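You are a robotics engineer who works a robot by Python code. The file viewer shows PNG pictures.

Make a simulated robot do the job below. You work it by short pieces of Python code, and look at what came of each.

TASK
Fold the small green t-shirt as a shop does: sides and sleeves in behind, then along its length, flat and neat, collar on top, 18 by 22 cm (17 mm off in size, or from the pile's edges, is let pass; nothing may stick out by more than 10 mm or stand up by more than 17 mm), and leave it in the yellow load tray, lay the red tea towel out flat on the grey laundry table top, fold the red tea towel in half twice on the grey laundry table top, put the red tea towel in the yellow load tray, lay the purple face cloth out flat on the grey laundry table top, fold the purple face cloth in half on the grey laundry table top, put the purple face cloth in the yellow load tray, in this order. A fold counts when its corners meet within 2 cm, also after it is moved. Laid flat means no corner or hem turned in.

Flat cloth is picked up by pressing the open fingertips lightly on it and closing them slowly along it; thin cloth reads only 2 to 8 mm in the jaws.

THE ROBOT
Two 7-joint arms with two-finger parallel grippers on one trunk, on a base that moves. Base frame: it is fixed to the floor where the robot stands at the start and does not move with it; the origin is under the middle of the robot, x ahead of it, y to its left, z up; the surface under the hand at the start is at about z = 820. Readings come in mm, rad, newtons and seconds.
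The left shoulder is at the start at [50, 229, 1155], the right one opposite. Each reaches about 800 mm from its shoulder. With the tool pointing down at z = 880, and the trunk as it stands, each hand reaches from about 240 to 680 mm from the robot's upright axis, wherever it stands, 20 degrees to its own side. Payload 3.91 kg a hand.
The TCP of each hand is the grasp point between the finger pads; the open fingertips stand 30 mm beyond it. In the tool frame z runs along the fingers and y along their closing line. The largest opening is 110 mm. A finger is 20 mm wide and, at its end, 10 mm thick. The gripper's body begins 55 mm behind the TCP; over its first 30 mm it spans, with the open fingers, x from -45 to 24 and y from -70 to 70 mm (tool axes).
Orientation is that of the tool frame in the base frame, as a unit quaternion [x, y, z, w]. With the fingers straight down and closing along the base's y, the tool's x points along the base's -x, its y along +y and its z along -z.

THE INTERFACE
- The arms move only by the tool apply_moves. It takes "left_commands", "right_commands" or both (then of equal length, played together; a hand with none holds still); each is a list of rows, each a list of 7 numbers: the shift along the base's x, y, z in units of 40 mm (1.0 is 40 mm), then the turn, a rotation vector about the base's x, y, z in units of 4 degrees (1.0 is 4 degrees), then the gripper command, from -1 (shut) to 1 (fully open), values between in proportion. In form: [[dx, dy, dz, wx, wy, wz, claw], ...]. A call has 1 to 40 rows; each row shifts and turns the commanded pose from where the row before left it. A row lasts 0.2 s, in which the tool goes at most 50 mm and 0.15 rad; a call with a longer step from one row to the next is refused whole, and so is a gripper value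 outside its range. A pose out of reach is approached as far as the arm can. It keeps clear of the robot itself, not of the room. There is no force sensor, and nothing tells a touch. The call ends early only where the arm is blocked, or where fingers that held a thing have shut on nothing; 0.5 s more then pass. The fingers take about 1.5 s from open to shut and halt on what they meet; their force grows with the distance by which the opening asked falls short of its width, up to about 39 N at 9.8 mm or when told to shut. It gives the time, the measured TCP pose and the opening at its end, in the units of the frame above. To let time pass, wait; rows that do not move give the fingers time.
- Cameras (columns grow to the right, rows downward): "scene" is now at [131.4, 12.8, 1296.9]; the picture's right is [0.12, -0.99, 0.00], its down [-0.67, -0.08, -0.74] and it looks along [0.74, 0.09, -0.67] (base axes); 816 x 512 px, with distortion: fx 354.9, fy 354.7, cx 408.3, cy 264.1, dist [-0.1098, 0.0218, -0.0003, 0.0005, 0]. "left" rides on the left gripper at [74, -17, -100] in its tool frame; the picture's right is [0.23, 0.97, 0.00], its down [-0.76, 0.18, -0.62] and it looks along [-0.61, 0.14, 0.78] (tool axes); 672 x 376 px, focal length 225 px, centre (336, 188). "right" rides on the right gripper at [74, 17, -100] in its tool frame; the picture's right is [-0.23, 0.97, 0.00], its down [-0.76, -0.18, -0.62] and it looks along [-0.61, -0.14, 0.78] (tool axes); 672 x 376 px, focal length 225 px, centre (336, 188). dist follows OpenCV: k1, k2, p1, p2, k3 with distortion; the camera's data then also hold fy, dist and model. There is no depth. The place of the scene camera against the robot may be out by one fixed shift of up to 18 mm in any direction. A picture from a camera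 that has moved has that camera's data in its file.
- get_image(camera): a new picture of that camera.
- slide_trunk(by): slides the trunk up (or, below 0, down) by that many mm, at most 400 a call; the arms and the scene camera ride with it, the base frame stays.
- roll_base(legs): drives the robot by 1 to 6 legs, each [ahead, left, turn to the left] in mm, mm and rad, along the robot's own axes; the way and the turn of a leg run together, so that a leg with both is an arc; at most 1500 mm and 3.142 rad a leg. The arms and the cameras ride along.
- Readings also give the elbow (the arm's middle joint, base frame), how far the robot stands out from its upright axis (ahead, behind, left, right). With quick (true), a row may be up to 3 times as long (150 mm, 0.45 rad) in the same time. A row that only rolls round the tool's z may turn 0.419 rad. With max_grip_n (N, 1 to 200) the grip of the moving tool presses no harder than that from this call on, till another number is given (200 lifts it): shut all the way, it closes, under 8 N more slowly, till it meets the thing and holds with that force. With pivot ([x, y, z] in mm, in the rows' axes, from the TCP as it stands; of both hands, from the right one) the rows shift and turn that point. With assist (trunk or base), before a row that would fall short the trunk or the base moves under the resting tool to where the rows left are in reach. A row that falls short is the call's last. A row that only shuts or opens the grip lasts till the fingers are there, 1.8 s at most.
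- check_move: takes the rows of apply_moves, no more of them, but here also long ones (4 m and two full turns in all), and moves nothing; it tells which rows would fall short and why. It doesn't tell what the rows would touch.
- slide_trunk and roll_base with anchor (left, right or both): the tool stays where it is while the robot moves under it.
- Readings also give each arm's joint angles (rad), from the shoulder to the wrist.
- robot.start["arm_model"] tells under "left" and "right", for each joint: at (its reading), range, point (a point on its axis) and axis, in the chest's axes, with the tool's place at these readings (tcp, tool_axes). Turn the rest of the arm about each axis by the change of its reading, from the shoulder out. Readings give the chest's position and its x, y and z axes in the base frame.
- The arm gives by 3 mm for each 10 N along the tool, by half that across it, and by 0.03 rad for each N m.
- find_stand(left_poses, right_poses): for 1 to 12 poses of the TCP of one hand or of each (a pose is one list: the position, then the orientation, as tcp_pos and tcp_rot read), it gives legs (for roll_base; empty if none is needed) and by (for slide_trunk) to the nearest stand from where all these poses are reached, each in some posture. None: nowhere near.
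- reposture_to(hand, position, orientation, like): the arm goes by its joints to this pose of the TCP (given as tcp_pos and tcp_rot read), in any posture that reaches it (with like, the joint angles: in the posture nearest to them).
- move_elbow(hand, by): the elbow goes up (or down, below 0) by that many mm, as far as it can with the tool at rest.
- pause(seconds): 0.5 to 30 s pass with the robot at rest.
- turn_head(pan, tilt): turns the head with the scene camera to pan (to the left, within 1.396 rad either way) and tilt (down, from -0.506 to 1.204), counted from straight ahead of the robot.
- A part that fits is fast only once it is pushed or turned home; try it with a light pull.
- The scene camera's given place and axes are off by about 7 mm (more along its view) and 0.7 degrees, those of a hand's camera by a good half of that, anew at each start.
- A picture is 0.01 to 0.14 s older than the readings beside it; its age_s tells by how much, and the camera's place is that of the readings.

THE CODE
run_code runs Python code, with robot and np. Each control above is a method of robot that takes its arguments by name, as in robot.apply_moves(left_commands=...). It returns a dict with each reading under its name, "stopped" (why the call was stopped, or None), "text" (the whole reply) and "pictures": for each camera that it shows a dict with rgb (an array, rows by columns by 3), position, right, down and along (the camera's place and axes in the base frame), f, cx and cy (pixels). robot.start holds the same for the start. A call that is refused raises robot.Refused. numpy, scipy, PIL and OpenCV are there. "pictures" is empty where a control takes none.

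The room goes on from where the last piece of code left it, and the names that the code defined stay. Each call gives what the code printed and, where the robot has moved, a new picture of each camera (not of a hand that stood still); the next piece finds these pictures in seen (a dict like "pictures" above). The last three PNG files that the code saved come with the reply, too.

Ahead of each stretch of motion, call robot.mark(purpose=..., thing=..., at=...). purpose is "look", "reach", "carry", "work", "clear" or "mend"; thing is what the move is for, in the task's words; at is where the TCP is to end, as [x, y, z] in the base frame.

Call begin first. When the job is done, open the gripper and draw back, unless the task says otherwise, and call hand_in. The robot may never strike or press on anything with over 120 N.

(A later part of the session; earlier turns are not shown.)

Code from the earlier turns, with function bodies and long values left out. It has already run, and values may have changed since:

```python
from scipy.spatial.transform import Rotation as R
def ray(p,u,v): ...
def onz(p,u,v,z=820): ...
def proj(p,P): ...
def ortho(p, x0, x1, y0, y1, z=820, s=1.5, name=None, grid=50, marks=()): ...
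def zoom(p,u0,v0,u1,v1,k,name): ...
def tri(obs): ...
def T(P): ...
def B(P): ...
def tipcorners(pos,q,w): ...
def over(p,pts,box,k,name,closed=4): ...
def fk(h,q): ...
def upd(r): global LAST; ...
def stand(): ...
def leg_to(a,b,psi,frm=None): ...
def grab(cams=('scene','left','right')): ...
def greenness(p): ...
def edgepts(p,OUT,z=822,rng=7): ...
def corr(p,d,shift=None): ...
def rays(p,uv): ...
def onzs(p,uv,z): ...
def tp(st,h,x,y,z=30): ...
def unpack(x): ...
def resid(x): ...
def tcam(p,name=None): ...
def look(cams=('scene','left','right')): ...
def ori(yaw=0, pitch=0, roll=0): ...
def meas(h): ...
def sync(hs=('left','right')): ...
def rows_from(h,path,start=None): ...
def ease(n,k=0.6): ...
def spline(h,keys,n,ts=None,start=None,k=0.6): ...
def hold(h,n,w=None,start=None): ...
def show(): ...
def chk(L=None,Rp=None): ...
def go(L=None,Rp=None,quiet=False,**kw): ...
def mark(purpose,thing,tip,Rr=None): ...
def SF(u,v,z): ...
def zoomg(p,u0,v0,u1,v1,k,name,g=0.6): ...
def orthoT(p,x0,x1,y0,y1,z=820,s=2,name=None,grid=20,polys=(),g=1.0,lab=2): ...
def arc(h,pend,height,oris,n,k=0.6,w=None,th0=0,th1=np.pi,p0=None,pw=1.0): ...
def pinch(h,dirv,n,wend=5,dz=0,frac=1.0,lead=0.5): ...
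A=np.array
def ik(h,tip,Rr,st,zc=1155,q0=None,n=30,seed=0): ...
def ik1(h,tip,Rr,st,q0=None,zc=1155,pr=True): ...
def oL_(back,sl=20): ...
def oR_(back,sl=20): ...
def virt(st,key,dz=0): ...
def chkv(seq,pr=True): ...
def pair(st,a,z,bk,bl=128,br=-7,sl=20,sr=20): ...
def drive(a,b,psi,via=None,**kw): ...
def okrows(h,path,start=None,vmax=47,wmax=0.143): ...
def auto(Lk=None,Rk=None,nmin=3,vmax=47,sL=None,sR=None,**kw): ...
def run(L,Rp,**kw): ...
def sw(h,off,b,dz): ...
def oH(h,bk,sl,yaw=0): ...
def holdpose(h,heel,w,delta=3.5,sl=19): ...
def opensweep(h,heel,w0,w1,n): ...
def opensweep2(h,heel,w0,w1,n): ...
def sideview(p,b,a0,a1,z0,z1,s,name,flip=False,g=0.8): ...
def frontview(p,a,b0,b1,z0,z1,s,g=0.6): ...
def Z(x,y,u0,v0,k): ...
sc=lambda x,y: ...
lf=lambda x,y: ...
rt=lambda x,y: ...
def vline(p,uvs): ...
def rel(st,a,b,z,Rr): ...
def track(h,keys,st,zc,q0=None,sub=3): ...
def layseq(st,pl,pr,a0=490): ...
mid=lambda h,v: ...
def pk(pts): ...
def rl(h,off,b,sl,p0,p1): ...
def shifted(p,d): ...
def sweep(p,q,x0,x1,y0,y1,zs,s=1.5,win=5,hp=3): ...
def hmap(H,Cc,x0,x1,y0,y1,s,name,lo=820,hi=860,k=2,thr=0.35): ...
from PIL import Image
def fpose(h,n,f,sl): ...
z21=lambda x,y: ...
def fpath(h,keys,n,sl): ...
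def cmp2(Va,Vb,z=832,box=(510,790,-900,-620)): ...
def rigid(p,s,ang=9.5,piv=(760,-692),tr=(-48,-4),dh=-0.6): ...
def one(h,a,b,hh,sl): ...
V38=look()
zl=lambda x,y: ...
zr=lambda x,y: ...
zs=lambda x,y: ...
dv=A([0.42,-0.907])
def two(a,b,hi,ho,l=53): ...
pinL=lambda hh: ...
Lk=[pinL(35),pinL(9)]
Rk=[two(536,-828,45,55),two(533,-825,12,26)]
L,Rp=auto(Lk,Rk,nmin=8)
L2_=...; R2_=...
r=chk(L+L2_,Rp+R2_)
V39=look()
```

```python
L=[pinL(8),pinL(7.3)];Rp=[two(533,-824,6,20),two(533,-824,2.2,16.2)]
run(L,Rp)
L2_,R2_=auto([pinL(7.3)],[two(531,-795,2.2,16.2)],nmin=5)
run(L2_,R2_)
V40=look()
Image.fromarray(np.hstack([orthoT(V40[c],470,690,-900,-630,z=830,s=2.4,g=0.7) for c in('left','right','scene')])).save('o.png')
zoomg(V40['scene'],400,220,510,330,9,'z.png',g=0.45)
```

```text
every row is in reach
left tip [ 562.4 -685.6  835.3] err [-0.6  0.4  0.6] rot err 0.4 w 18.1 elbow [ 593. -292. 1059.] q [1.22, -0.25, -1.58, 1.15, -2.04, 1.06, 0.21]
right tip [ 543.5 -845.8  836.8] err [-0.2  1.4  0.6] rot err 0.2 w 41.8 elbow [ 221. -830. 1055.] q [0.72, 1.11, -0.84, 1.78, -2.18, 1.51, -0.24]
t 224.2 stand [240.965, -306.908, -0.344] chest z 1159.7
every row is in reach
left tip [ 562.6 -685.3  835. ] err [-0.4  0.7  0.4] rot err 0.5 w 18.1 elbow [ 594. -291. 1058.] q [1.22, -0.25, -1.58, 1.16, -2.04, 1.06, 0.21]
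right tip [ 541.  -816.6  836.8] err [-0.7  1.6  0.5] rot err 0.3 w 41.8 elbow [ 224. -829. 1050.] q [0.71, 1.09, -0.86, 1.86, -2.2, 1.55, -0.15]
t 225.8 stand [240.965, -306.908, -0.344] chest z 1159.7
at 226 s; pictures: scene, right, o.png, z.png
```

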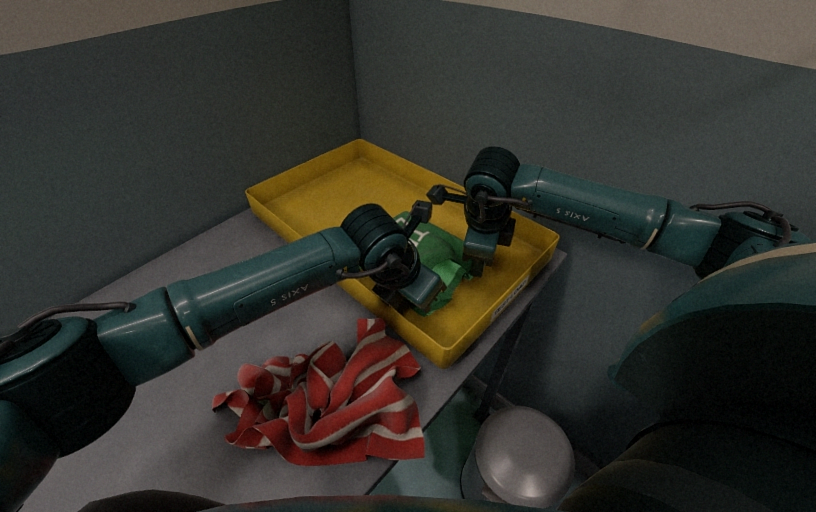

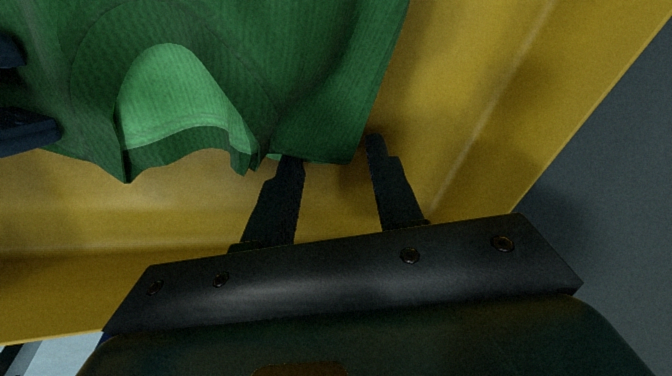

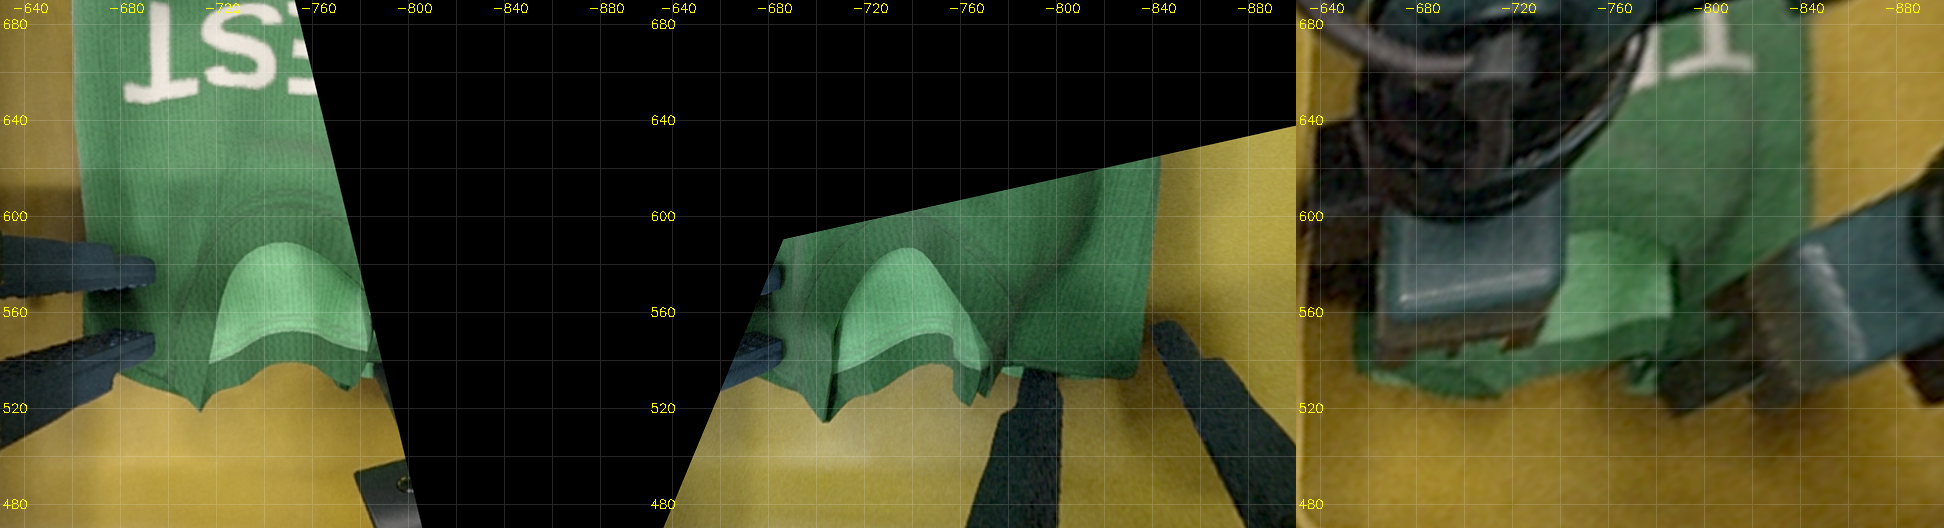

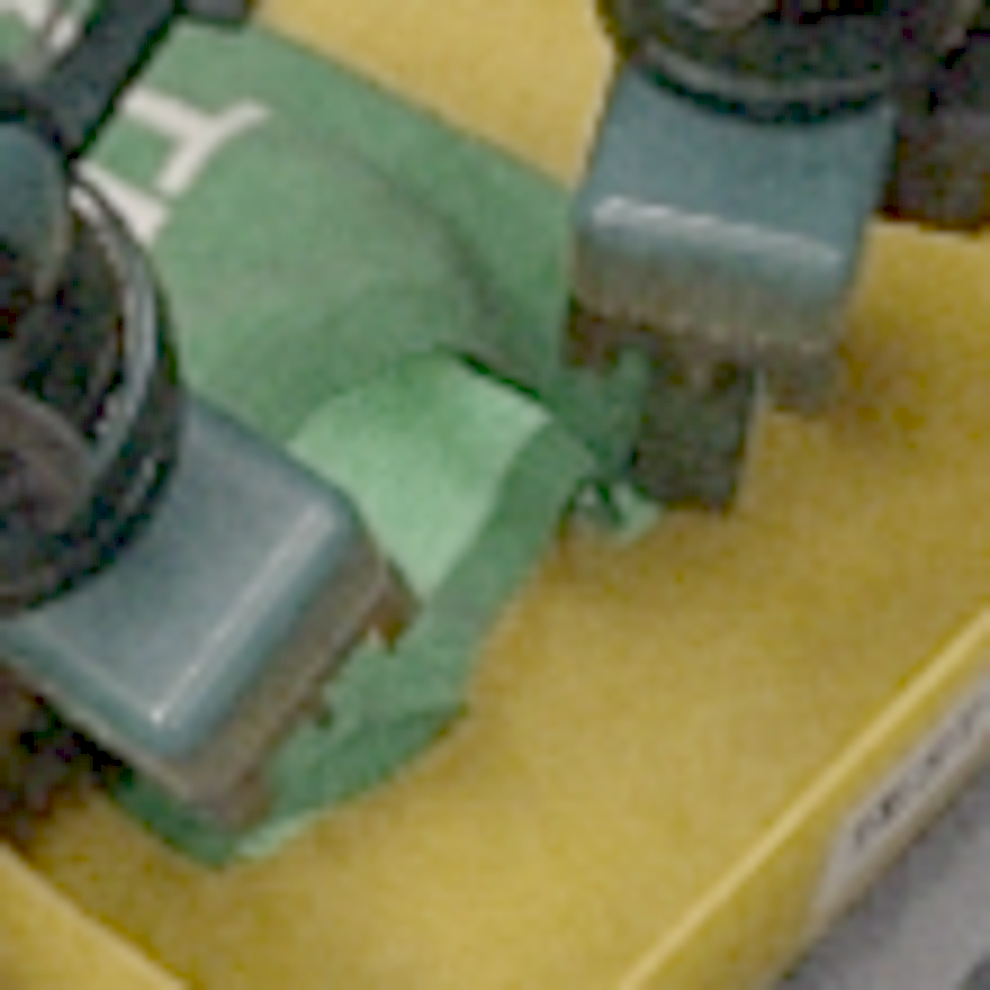

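```python
L,Rp=auto([pinL(7.3)],[two(532,-808,2.4,16.4)],nmin=3)
Lk=[pinL(25),fpose('left',(560,-650,85),(590,-650,86),34)];Rk=[two(528,-810,18,30),fpose('right',(570,-835,85),(600,-865,85),8)]
L2_,R2_=auto(Lk,Rk,nmin=6,sL=L[-1],sR=Rp[-1])
run(L+L2_,Rp+R2_)
V41=look()
Image.fromarray(np.hstack([orthoT(V41[c],490,790,-900,-630,z=830,s=2.3,g=0.7) for c in('left','right','scene')])).save('o.png')
zoomg(V41['scene'],340,200,510,330,7,'z.png',g=0.5)
```

```text
every row is in reach
left tip [ 574.8 -649.2  913.6] err [-0.2  0.8 -0. ] rot err 0.3 w 21.0 elbow [ 637. -233. 1079.] q [1.3, -0.02, -1.49, 1.52, -2.07, 1.09, 0.34]
right tip [ 584.8 -848.1  912.3] err [-0.2  1.9  0.2] rot err 0.3 w 33.0 elbow [ 272. -829. 1070.] q [0.97, 0.99, -0.76, 1.43, -1.82, 1.71, -0.84]
t 228.1 stand [240.965, -306.908, -0.344] chest z 1159.7
at 228 s; pictures: scene, right, left, o.png, z.png
```

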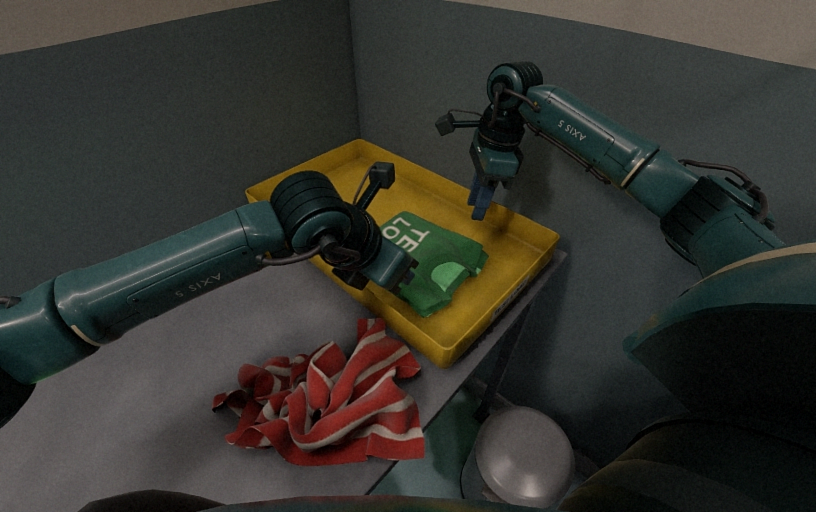

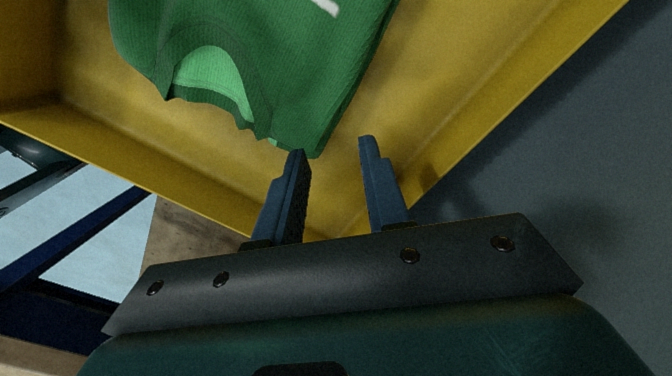

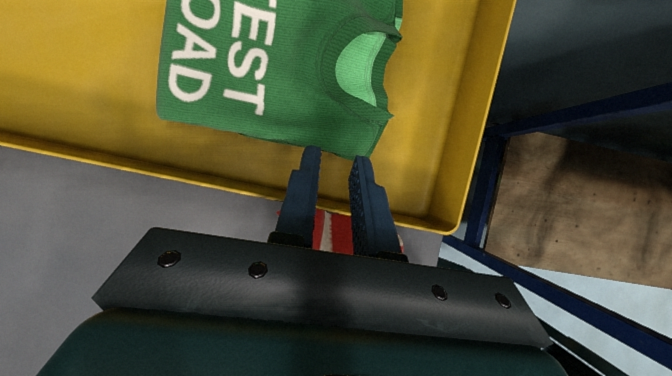

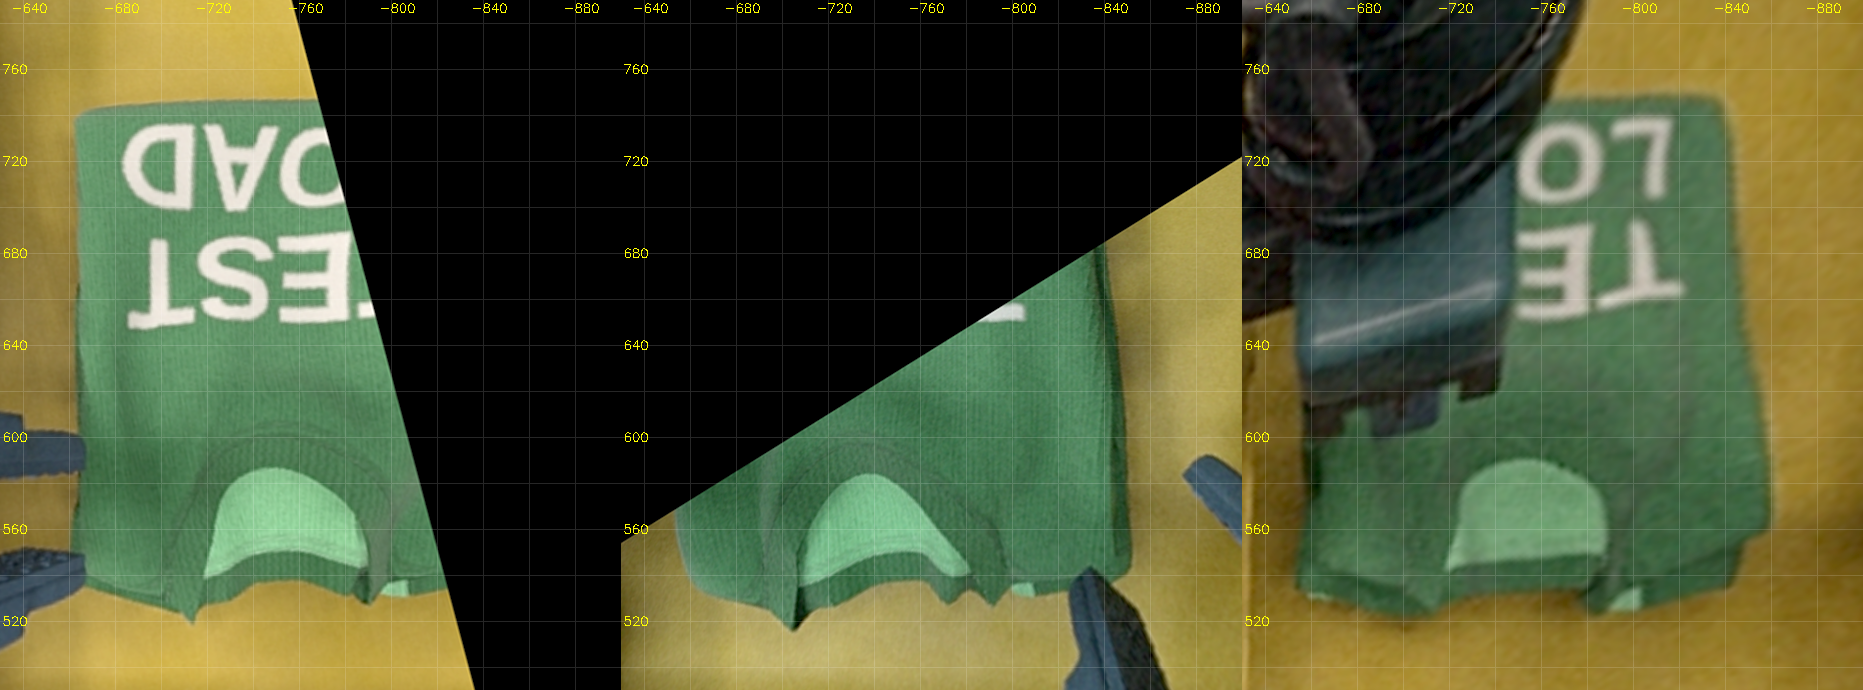

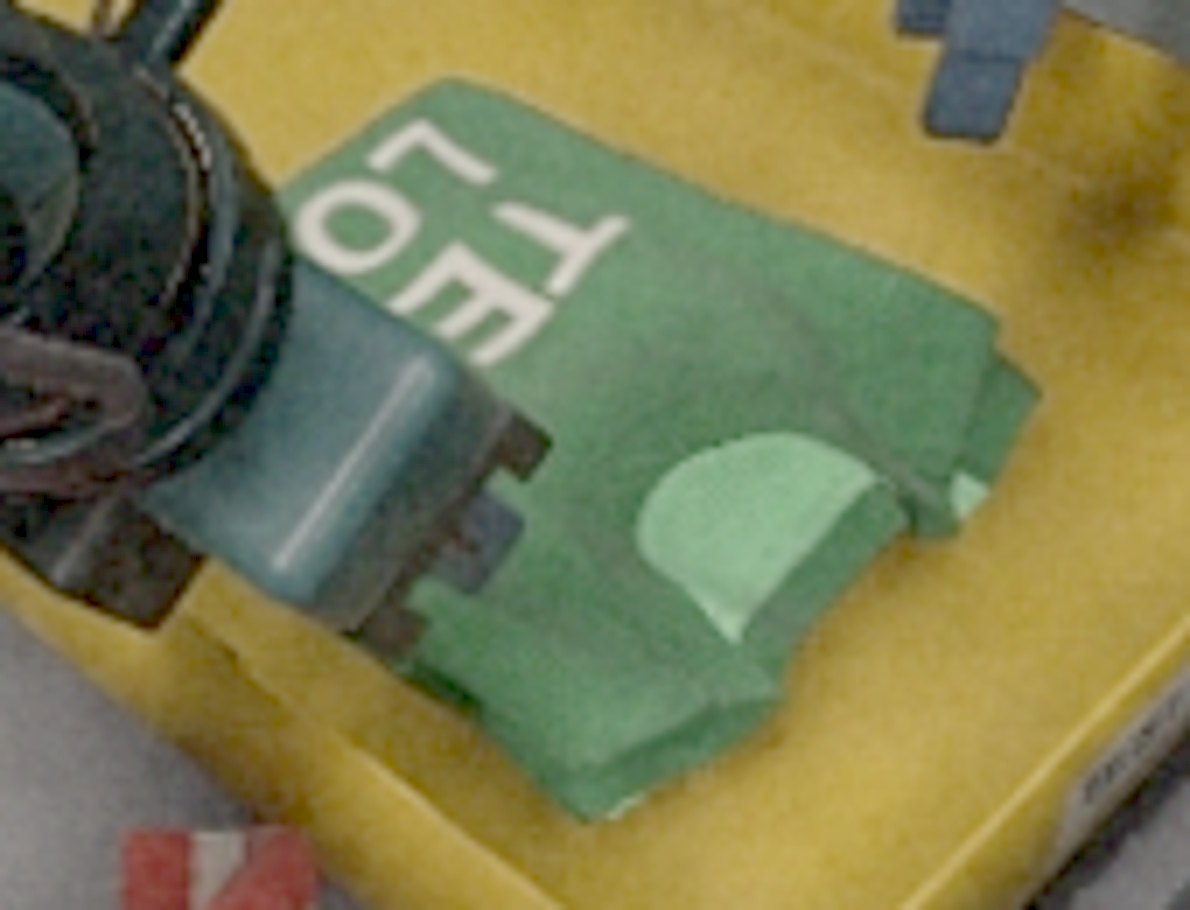

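```python
zoomg(V41['left'],150,0,420,170,5,'zl.png',g=0.45)
zoomg(V41['right'],100,0,410,170,4,'zr.png',g=0.45)
H,Cc=sweep(V41['left'],V41['right'],510,690,-860,-650,np.arange(818,865,0.75),s=2.5,win=5,hp=2)
hmap(H,Cc,510,690,-860,-650,2.5,'h.png',thr=0.25)
```

```text
at 228 s; pictures: zl.png, zr.png, h.png
```

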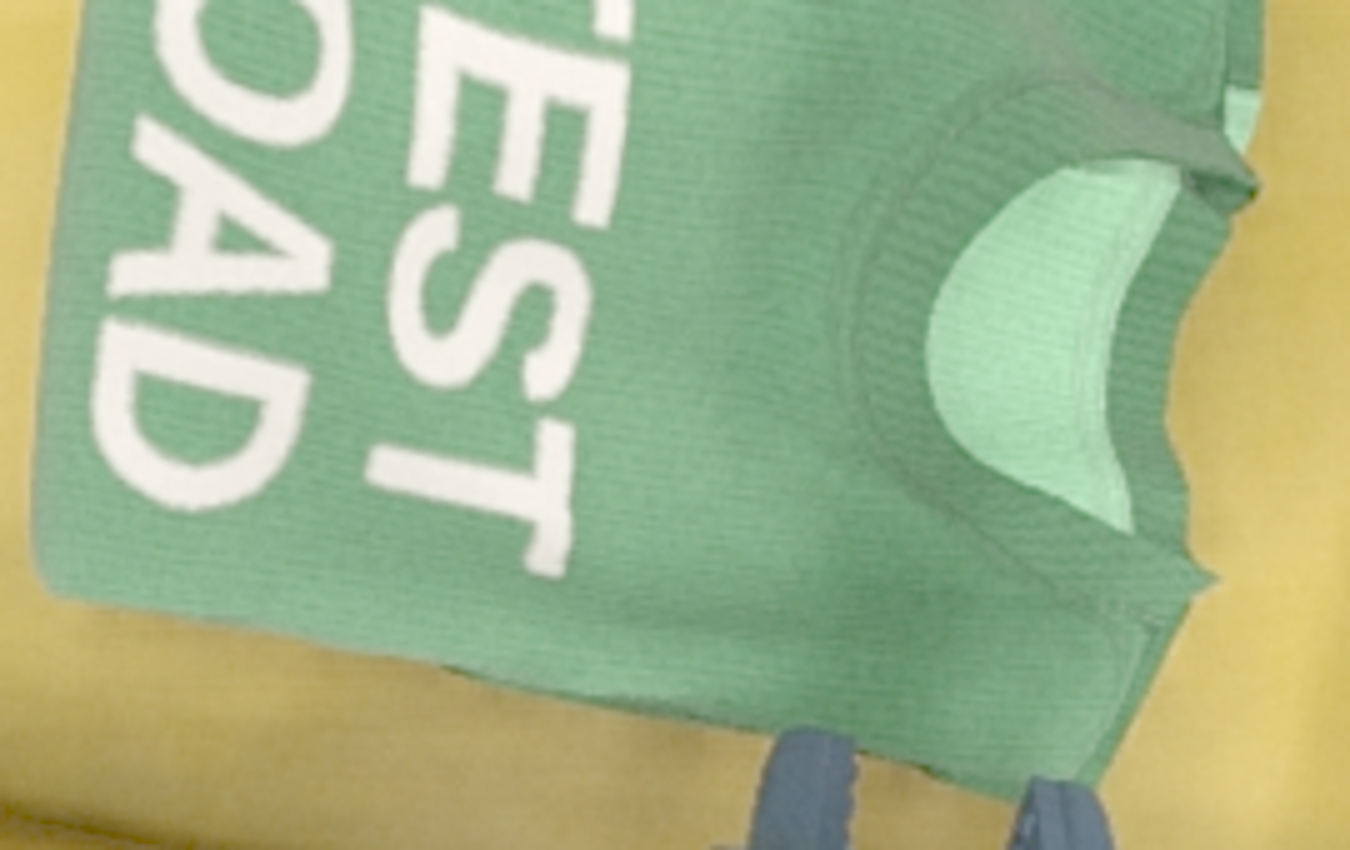

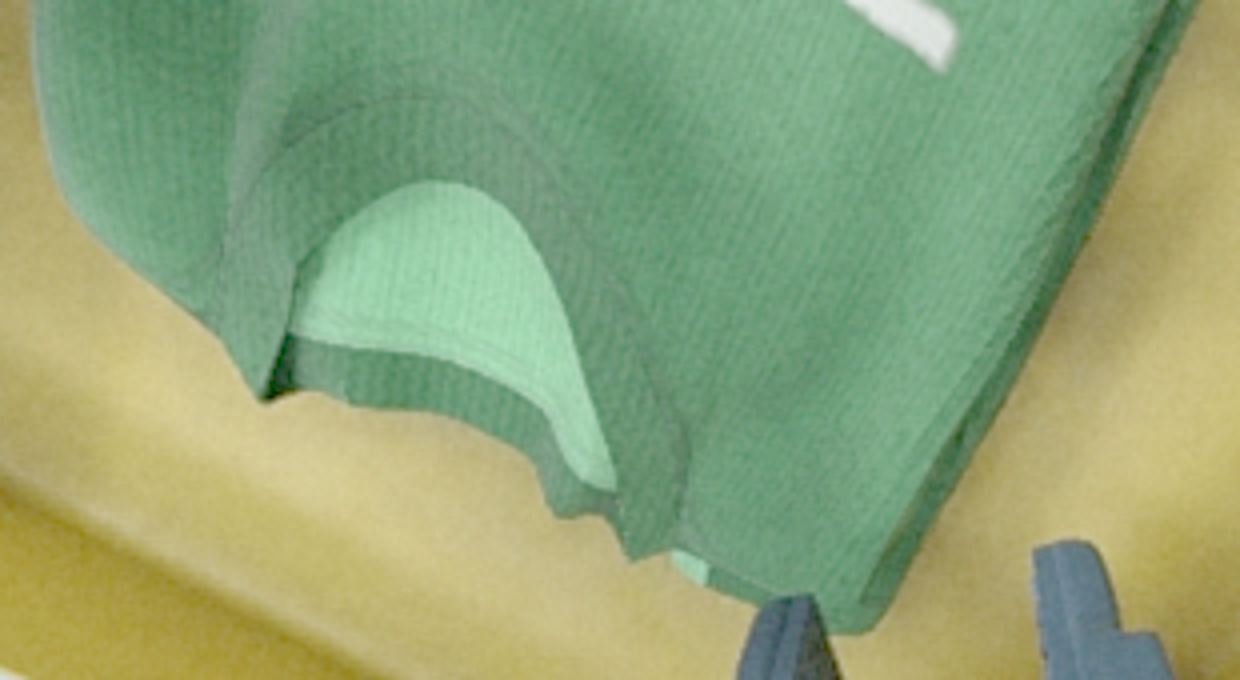

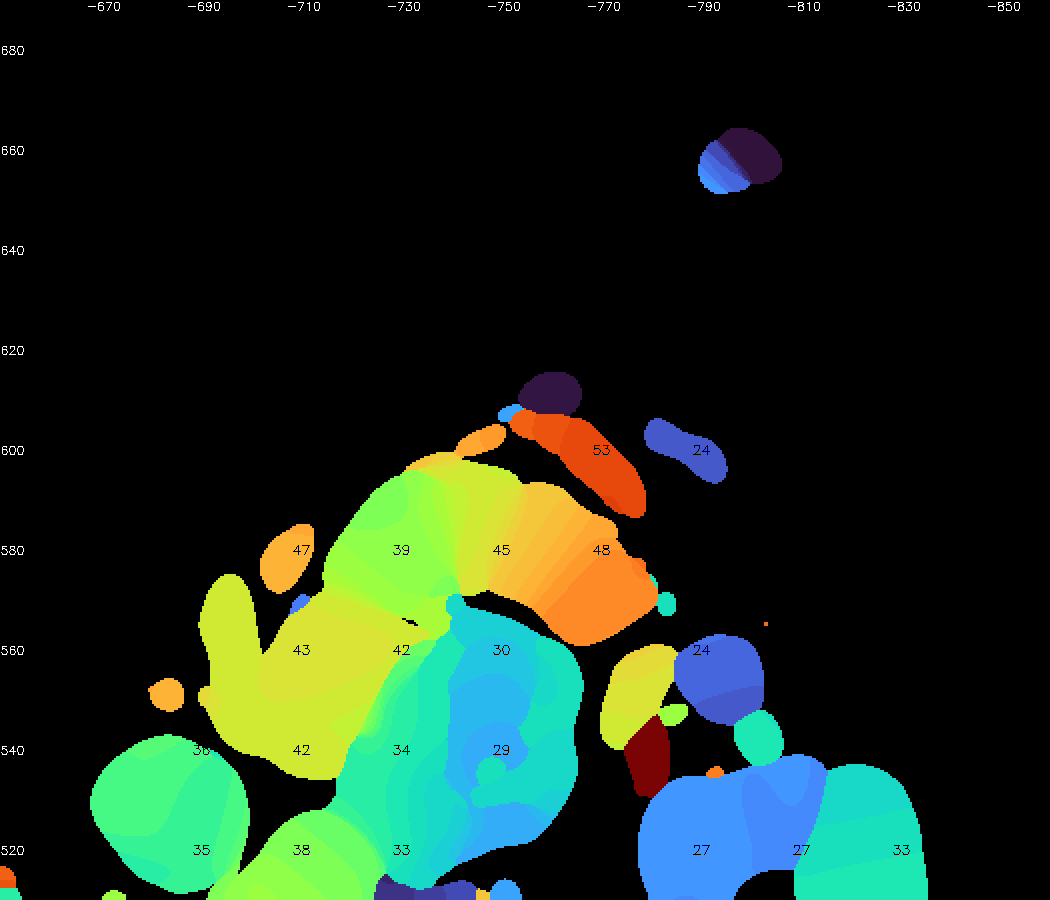

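```python
zl=lambda x,y:(V41['left'],*Z(x,y,150,0,5));zr=lambda x,y:(V41['right'],*Z(x,y,100,0,4));zs=lambda x,y:(V41['scene'],*Z(x,y,340,200,7))
for nm,o in [('T right',[zr(945,74),zs(630,222)]),('E top right',[zl(630,65),zs(557,303)]),('E top left',[zl(608,228),zs(492,366)]),('E bottom right',[zl(424,5),zs(450,243)]),('shR',[zr(860,600),zs(998,322)]),('neckL',[zl(1221,578),zr(262,403)]),('neckR',[zl(1260,190),zr(635,561)]),('flapR',[zl(1260,92),zr(707,586)]),('flapR s',[zr(707,586),zs(988,492)])]:
    X,e=tri(o);print(nm,X.round(1),e)
# same-camera stereo of the left hand between two stills (the cloth at the fold end did not move)
H,Cc=sweep(V39['left'],V41['left'],620,760,-800,-650,np.arange(818,865,0.75),s=2.5,win=5,hp=2)
hmap(H,Cc,620,760,-800,-650,2.5,'h.png',thr=0.3)
H,Cc=sweep(V41['scene'],V41['left'],620,760,-830,-730,np.arange(818,865,0.75),s=2.5,win=6,hp=4)
hmap(H,Cc,620,760,-830,-730,2.5,'h2.png',thr=0.3)
H,Cc=sweep(V38['scene'],V38['right'],620,770,-860,-760,np.arange(818,865,0.75),s=2.5,win=6,hp=4)
hmap(H,Cc,620,770,-860,-760,2.5,'h3.png',thr=0.3)
```

```text
T right [ 650.1 -807.4  845.8] [array([-0. , -0.6]), array([0.2, 0. ])]
E top right [ 649.4 -776.6  837.1] [array([-0.4,  0.7]), array([ 0.3, -0.2])]
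E top left [ 650.1 -750.8  831.1] [array([-0.4,  0.4]), array([ 0.3, -0.1])]
E bottom right [ 686.6 -775.8  838. ] [array([-1.4,  1.8]), array([ 1. , -0.3])]
shR [ 553.7 -844.1  842.8] [array([0.2, 0.8]), array([-0.4,  0.1])]
neckL [ 521.8 -710.8  840.4] [array([ 0.1, -0. ]), array([ 0. , -0.1])]
neckR [ 526.1 -791.9  826.5] [array([ 0.3, -0.1]), array([ 0.1, -0.3])]
flapR [ 530.2 -810.1  826.7] [array([ 0.4, -0.1]), array([ 0.1, -0.4])]
flapR s [ 528.3 -809.4  822.4] [array([-0.2, -0.7]), array([ 0.4, -0.1])]
at 228 s; pictures: h.png, h2.png, h3.png
```

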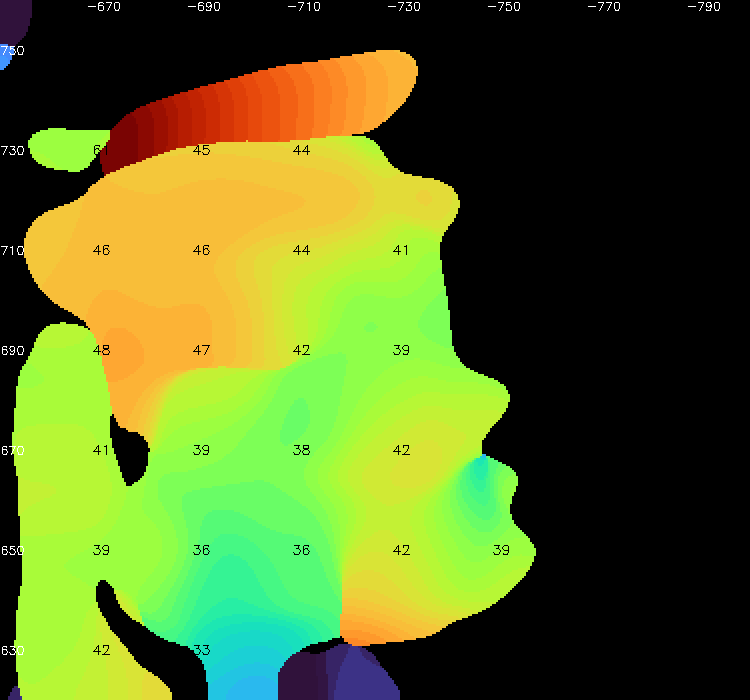

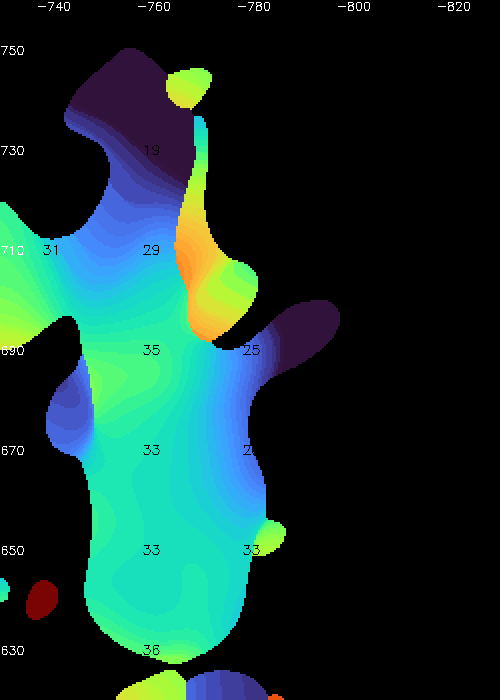

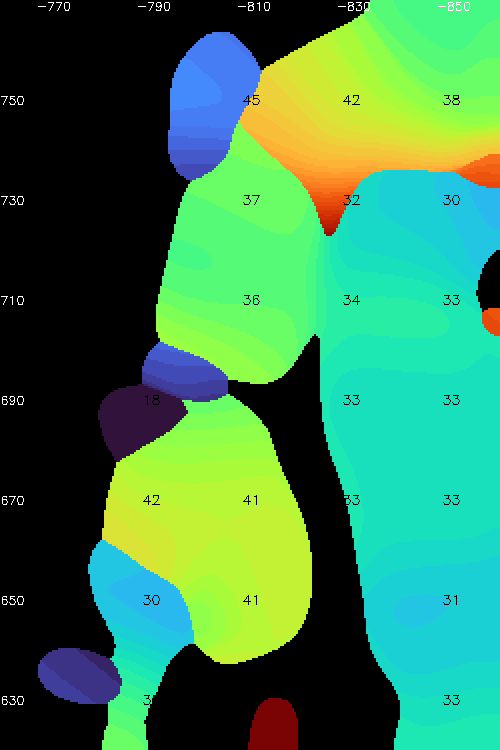

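```python
k1=fpose('right',(566,-793,32),(600,-791,32),5)
_,Rp=auto(None,[fpose('right',(570,-805,55),(602,-812,55),6),k1,fpose('right',(566,-793,11.5),(600,-791,12),4)],nmin=6)
Rp+=[fpose('right',(566,-796,11),(600,-794,11.5),4),fpose('right',(566,-799,10.5),(600,-797,11),4),fpose('right',(566,-799,7.5),(600,-797,9.5),4)]
Rp+=fpath('right',[((566,-799,7.2),(600,-797,9.5)),((566,-799,7.2),(682,-797,10))],9,4)
pe,Re,we=Rp[-1]
_,R2_=auto(None,[(pe+[0,0,25],Re,we),(A([610,-800,935.]),oH('right',-6,10,0),70)],nmin=4,sR=Rp[-1])
mark('mend','small green t-shirt',pe,Re)
run(None,Rp+R2_)
V42=look()
Image.fromarray(np.hstack([orthoT(V42[c],490,790,-900,-630,z=830,s=2.3,g=0.7) for c in('left','right','scene')])).save('o.png')
zoomg(V42['scene'],340,200,510,330,7,'z.png',g=0.5)
H,Cc=sweep(V42['left'],V42['right'],510,760,-860,-650,np.arange(818,865,0.75),s=2,win=5,hp=2)
hmap(H,Cc,510,760,-860,-650,2,'h.png',thr=0.25)
```

```text
every row is in reach
left tip [ 574.9 -649.4  913.4] err [-0.1  0.6 -0.2] rot err 0.3 w 21.0 elbow [ 637. -234. 1080.] q [1.3, -0.02, -1.49, 1.52, -2.06, 1.09, 0.34]
right tip [ 610.4 -799.1  934.6] err [ 0.4  0.9 -0.4] rot err 0.3 w 69.7 elbow [ 297. -823. 1071.] q [1.03, 0.92, -0.78, 1.46, -1.76, 1.75, -1.52]
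t 233.6 stand [240.965, -306.908, -0.342] chest z 1160.2
at 234 s; pictures: scene, right, o.png, z.png, h.png
```

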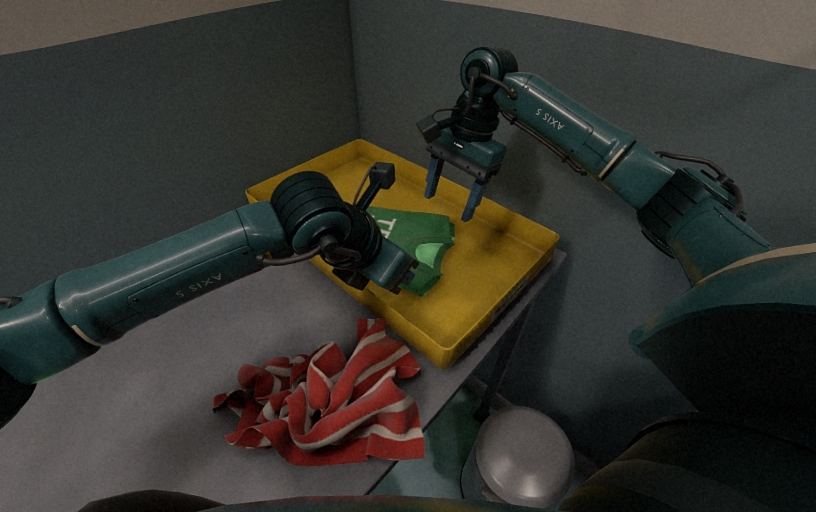

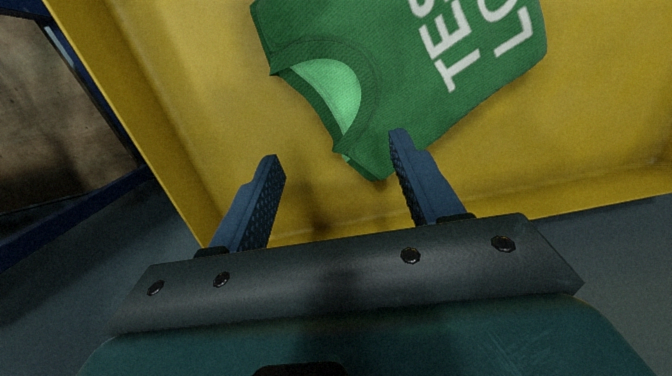

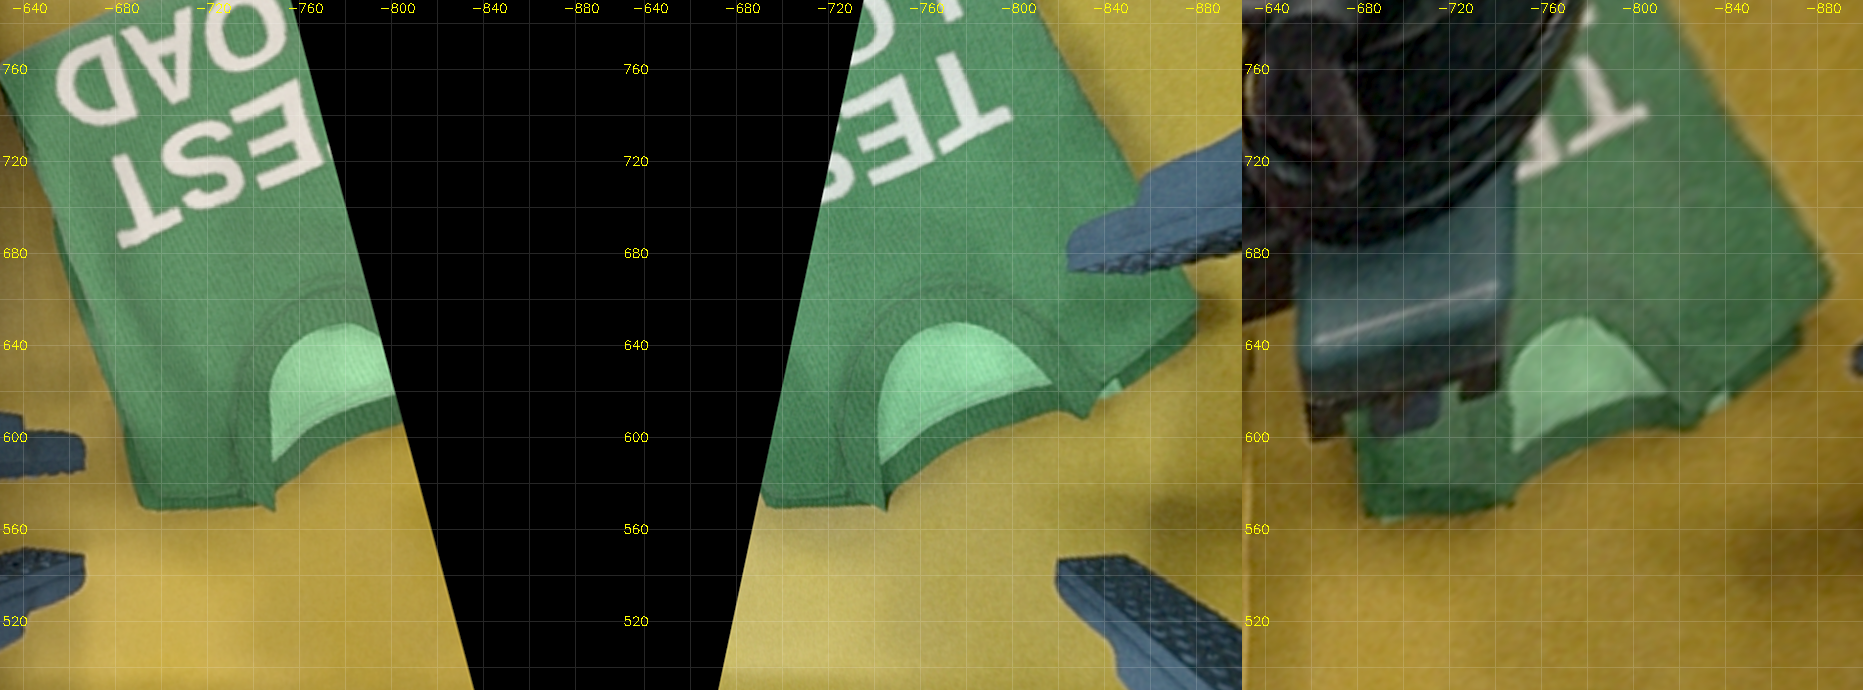

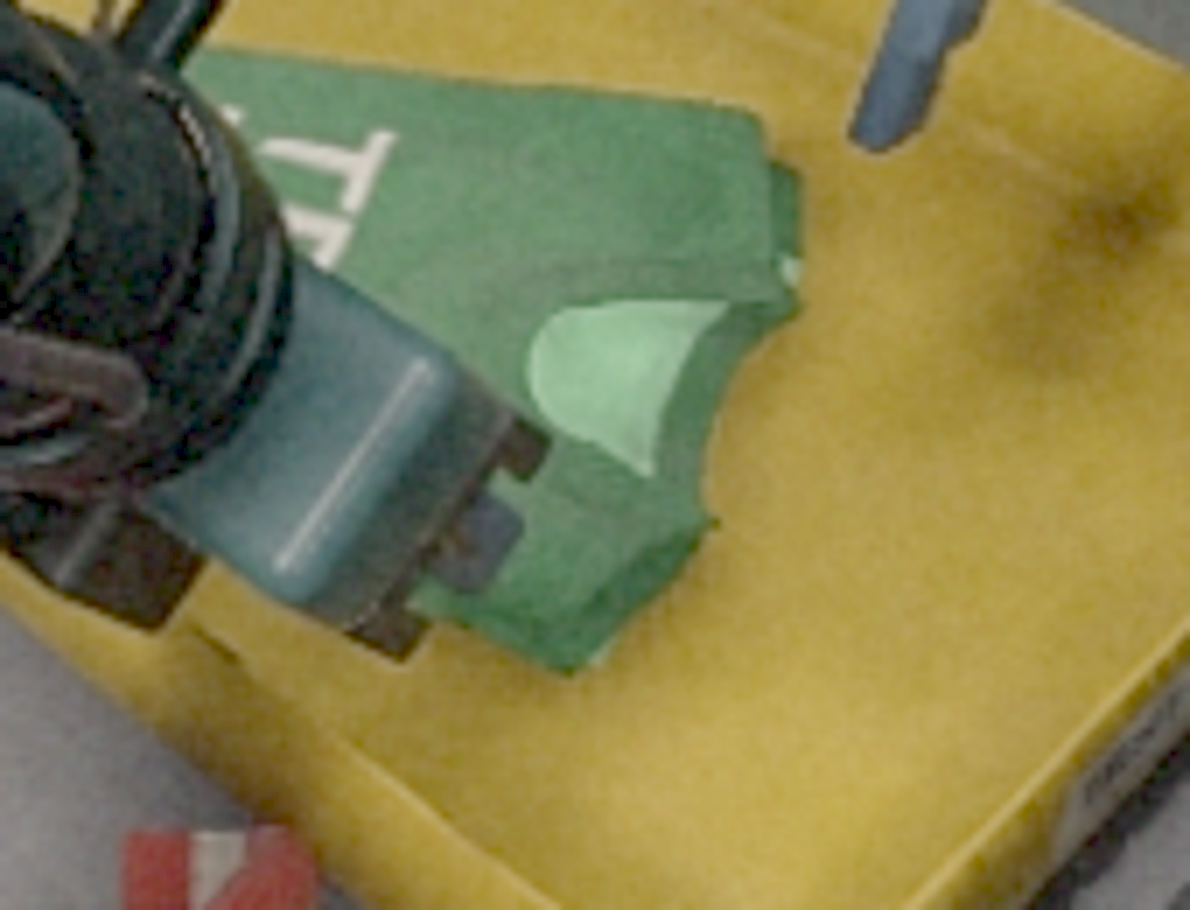

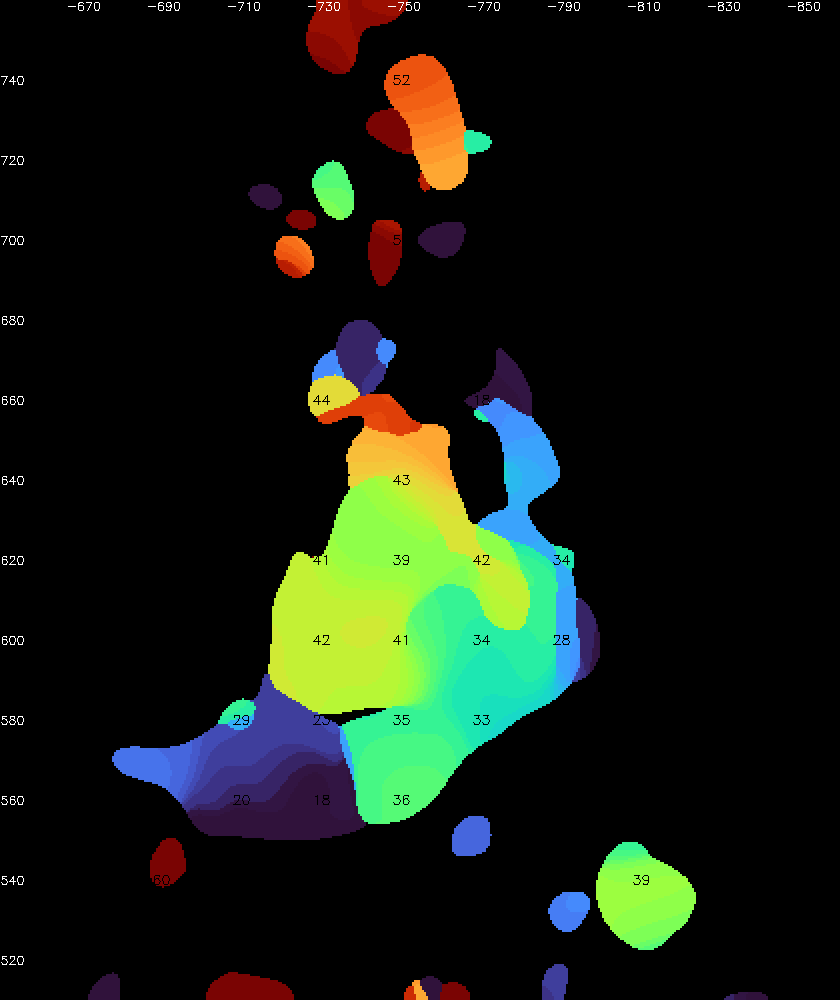

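```python
def rotcam(p,ang,c):
    Rz=R.from_euler('z',-ang,degrees=True);q=dict(p);c=A([c[0],c[1],0.])
    q['position']=Rz.apply(p['position']-c)
    for k in('right','down','along'): q[k]=Rz.apply(p[k])
    return q
def pk(Vx,ang,c,z=827,name='o.png',a0=-30,a1=250,s=2.3,cams=('left','right','scene')):
    Image.fromarray(np.hstack([orthoT(rotcam(Vx[k],ang,c),a0,a1,-130,130,z=z,s=s,g=0.6,grid=10) for k in cams])).save(name)
pk(V42,23,(605,-785))
pk(V41,2.5,(535,-757),name='o2.png')
pk(V38,4,(538,-763),name='o3.png')
```

```text
at 234 s; pictures: o.png, o2.png, o3.png
```

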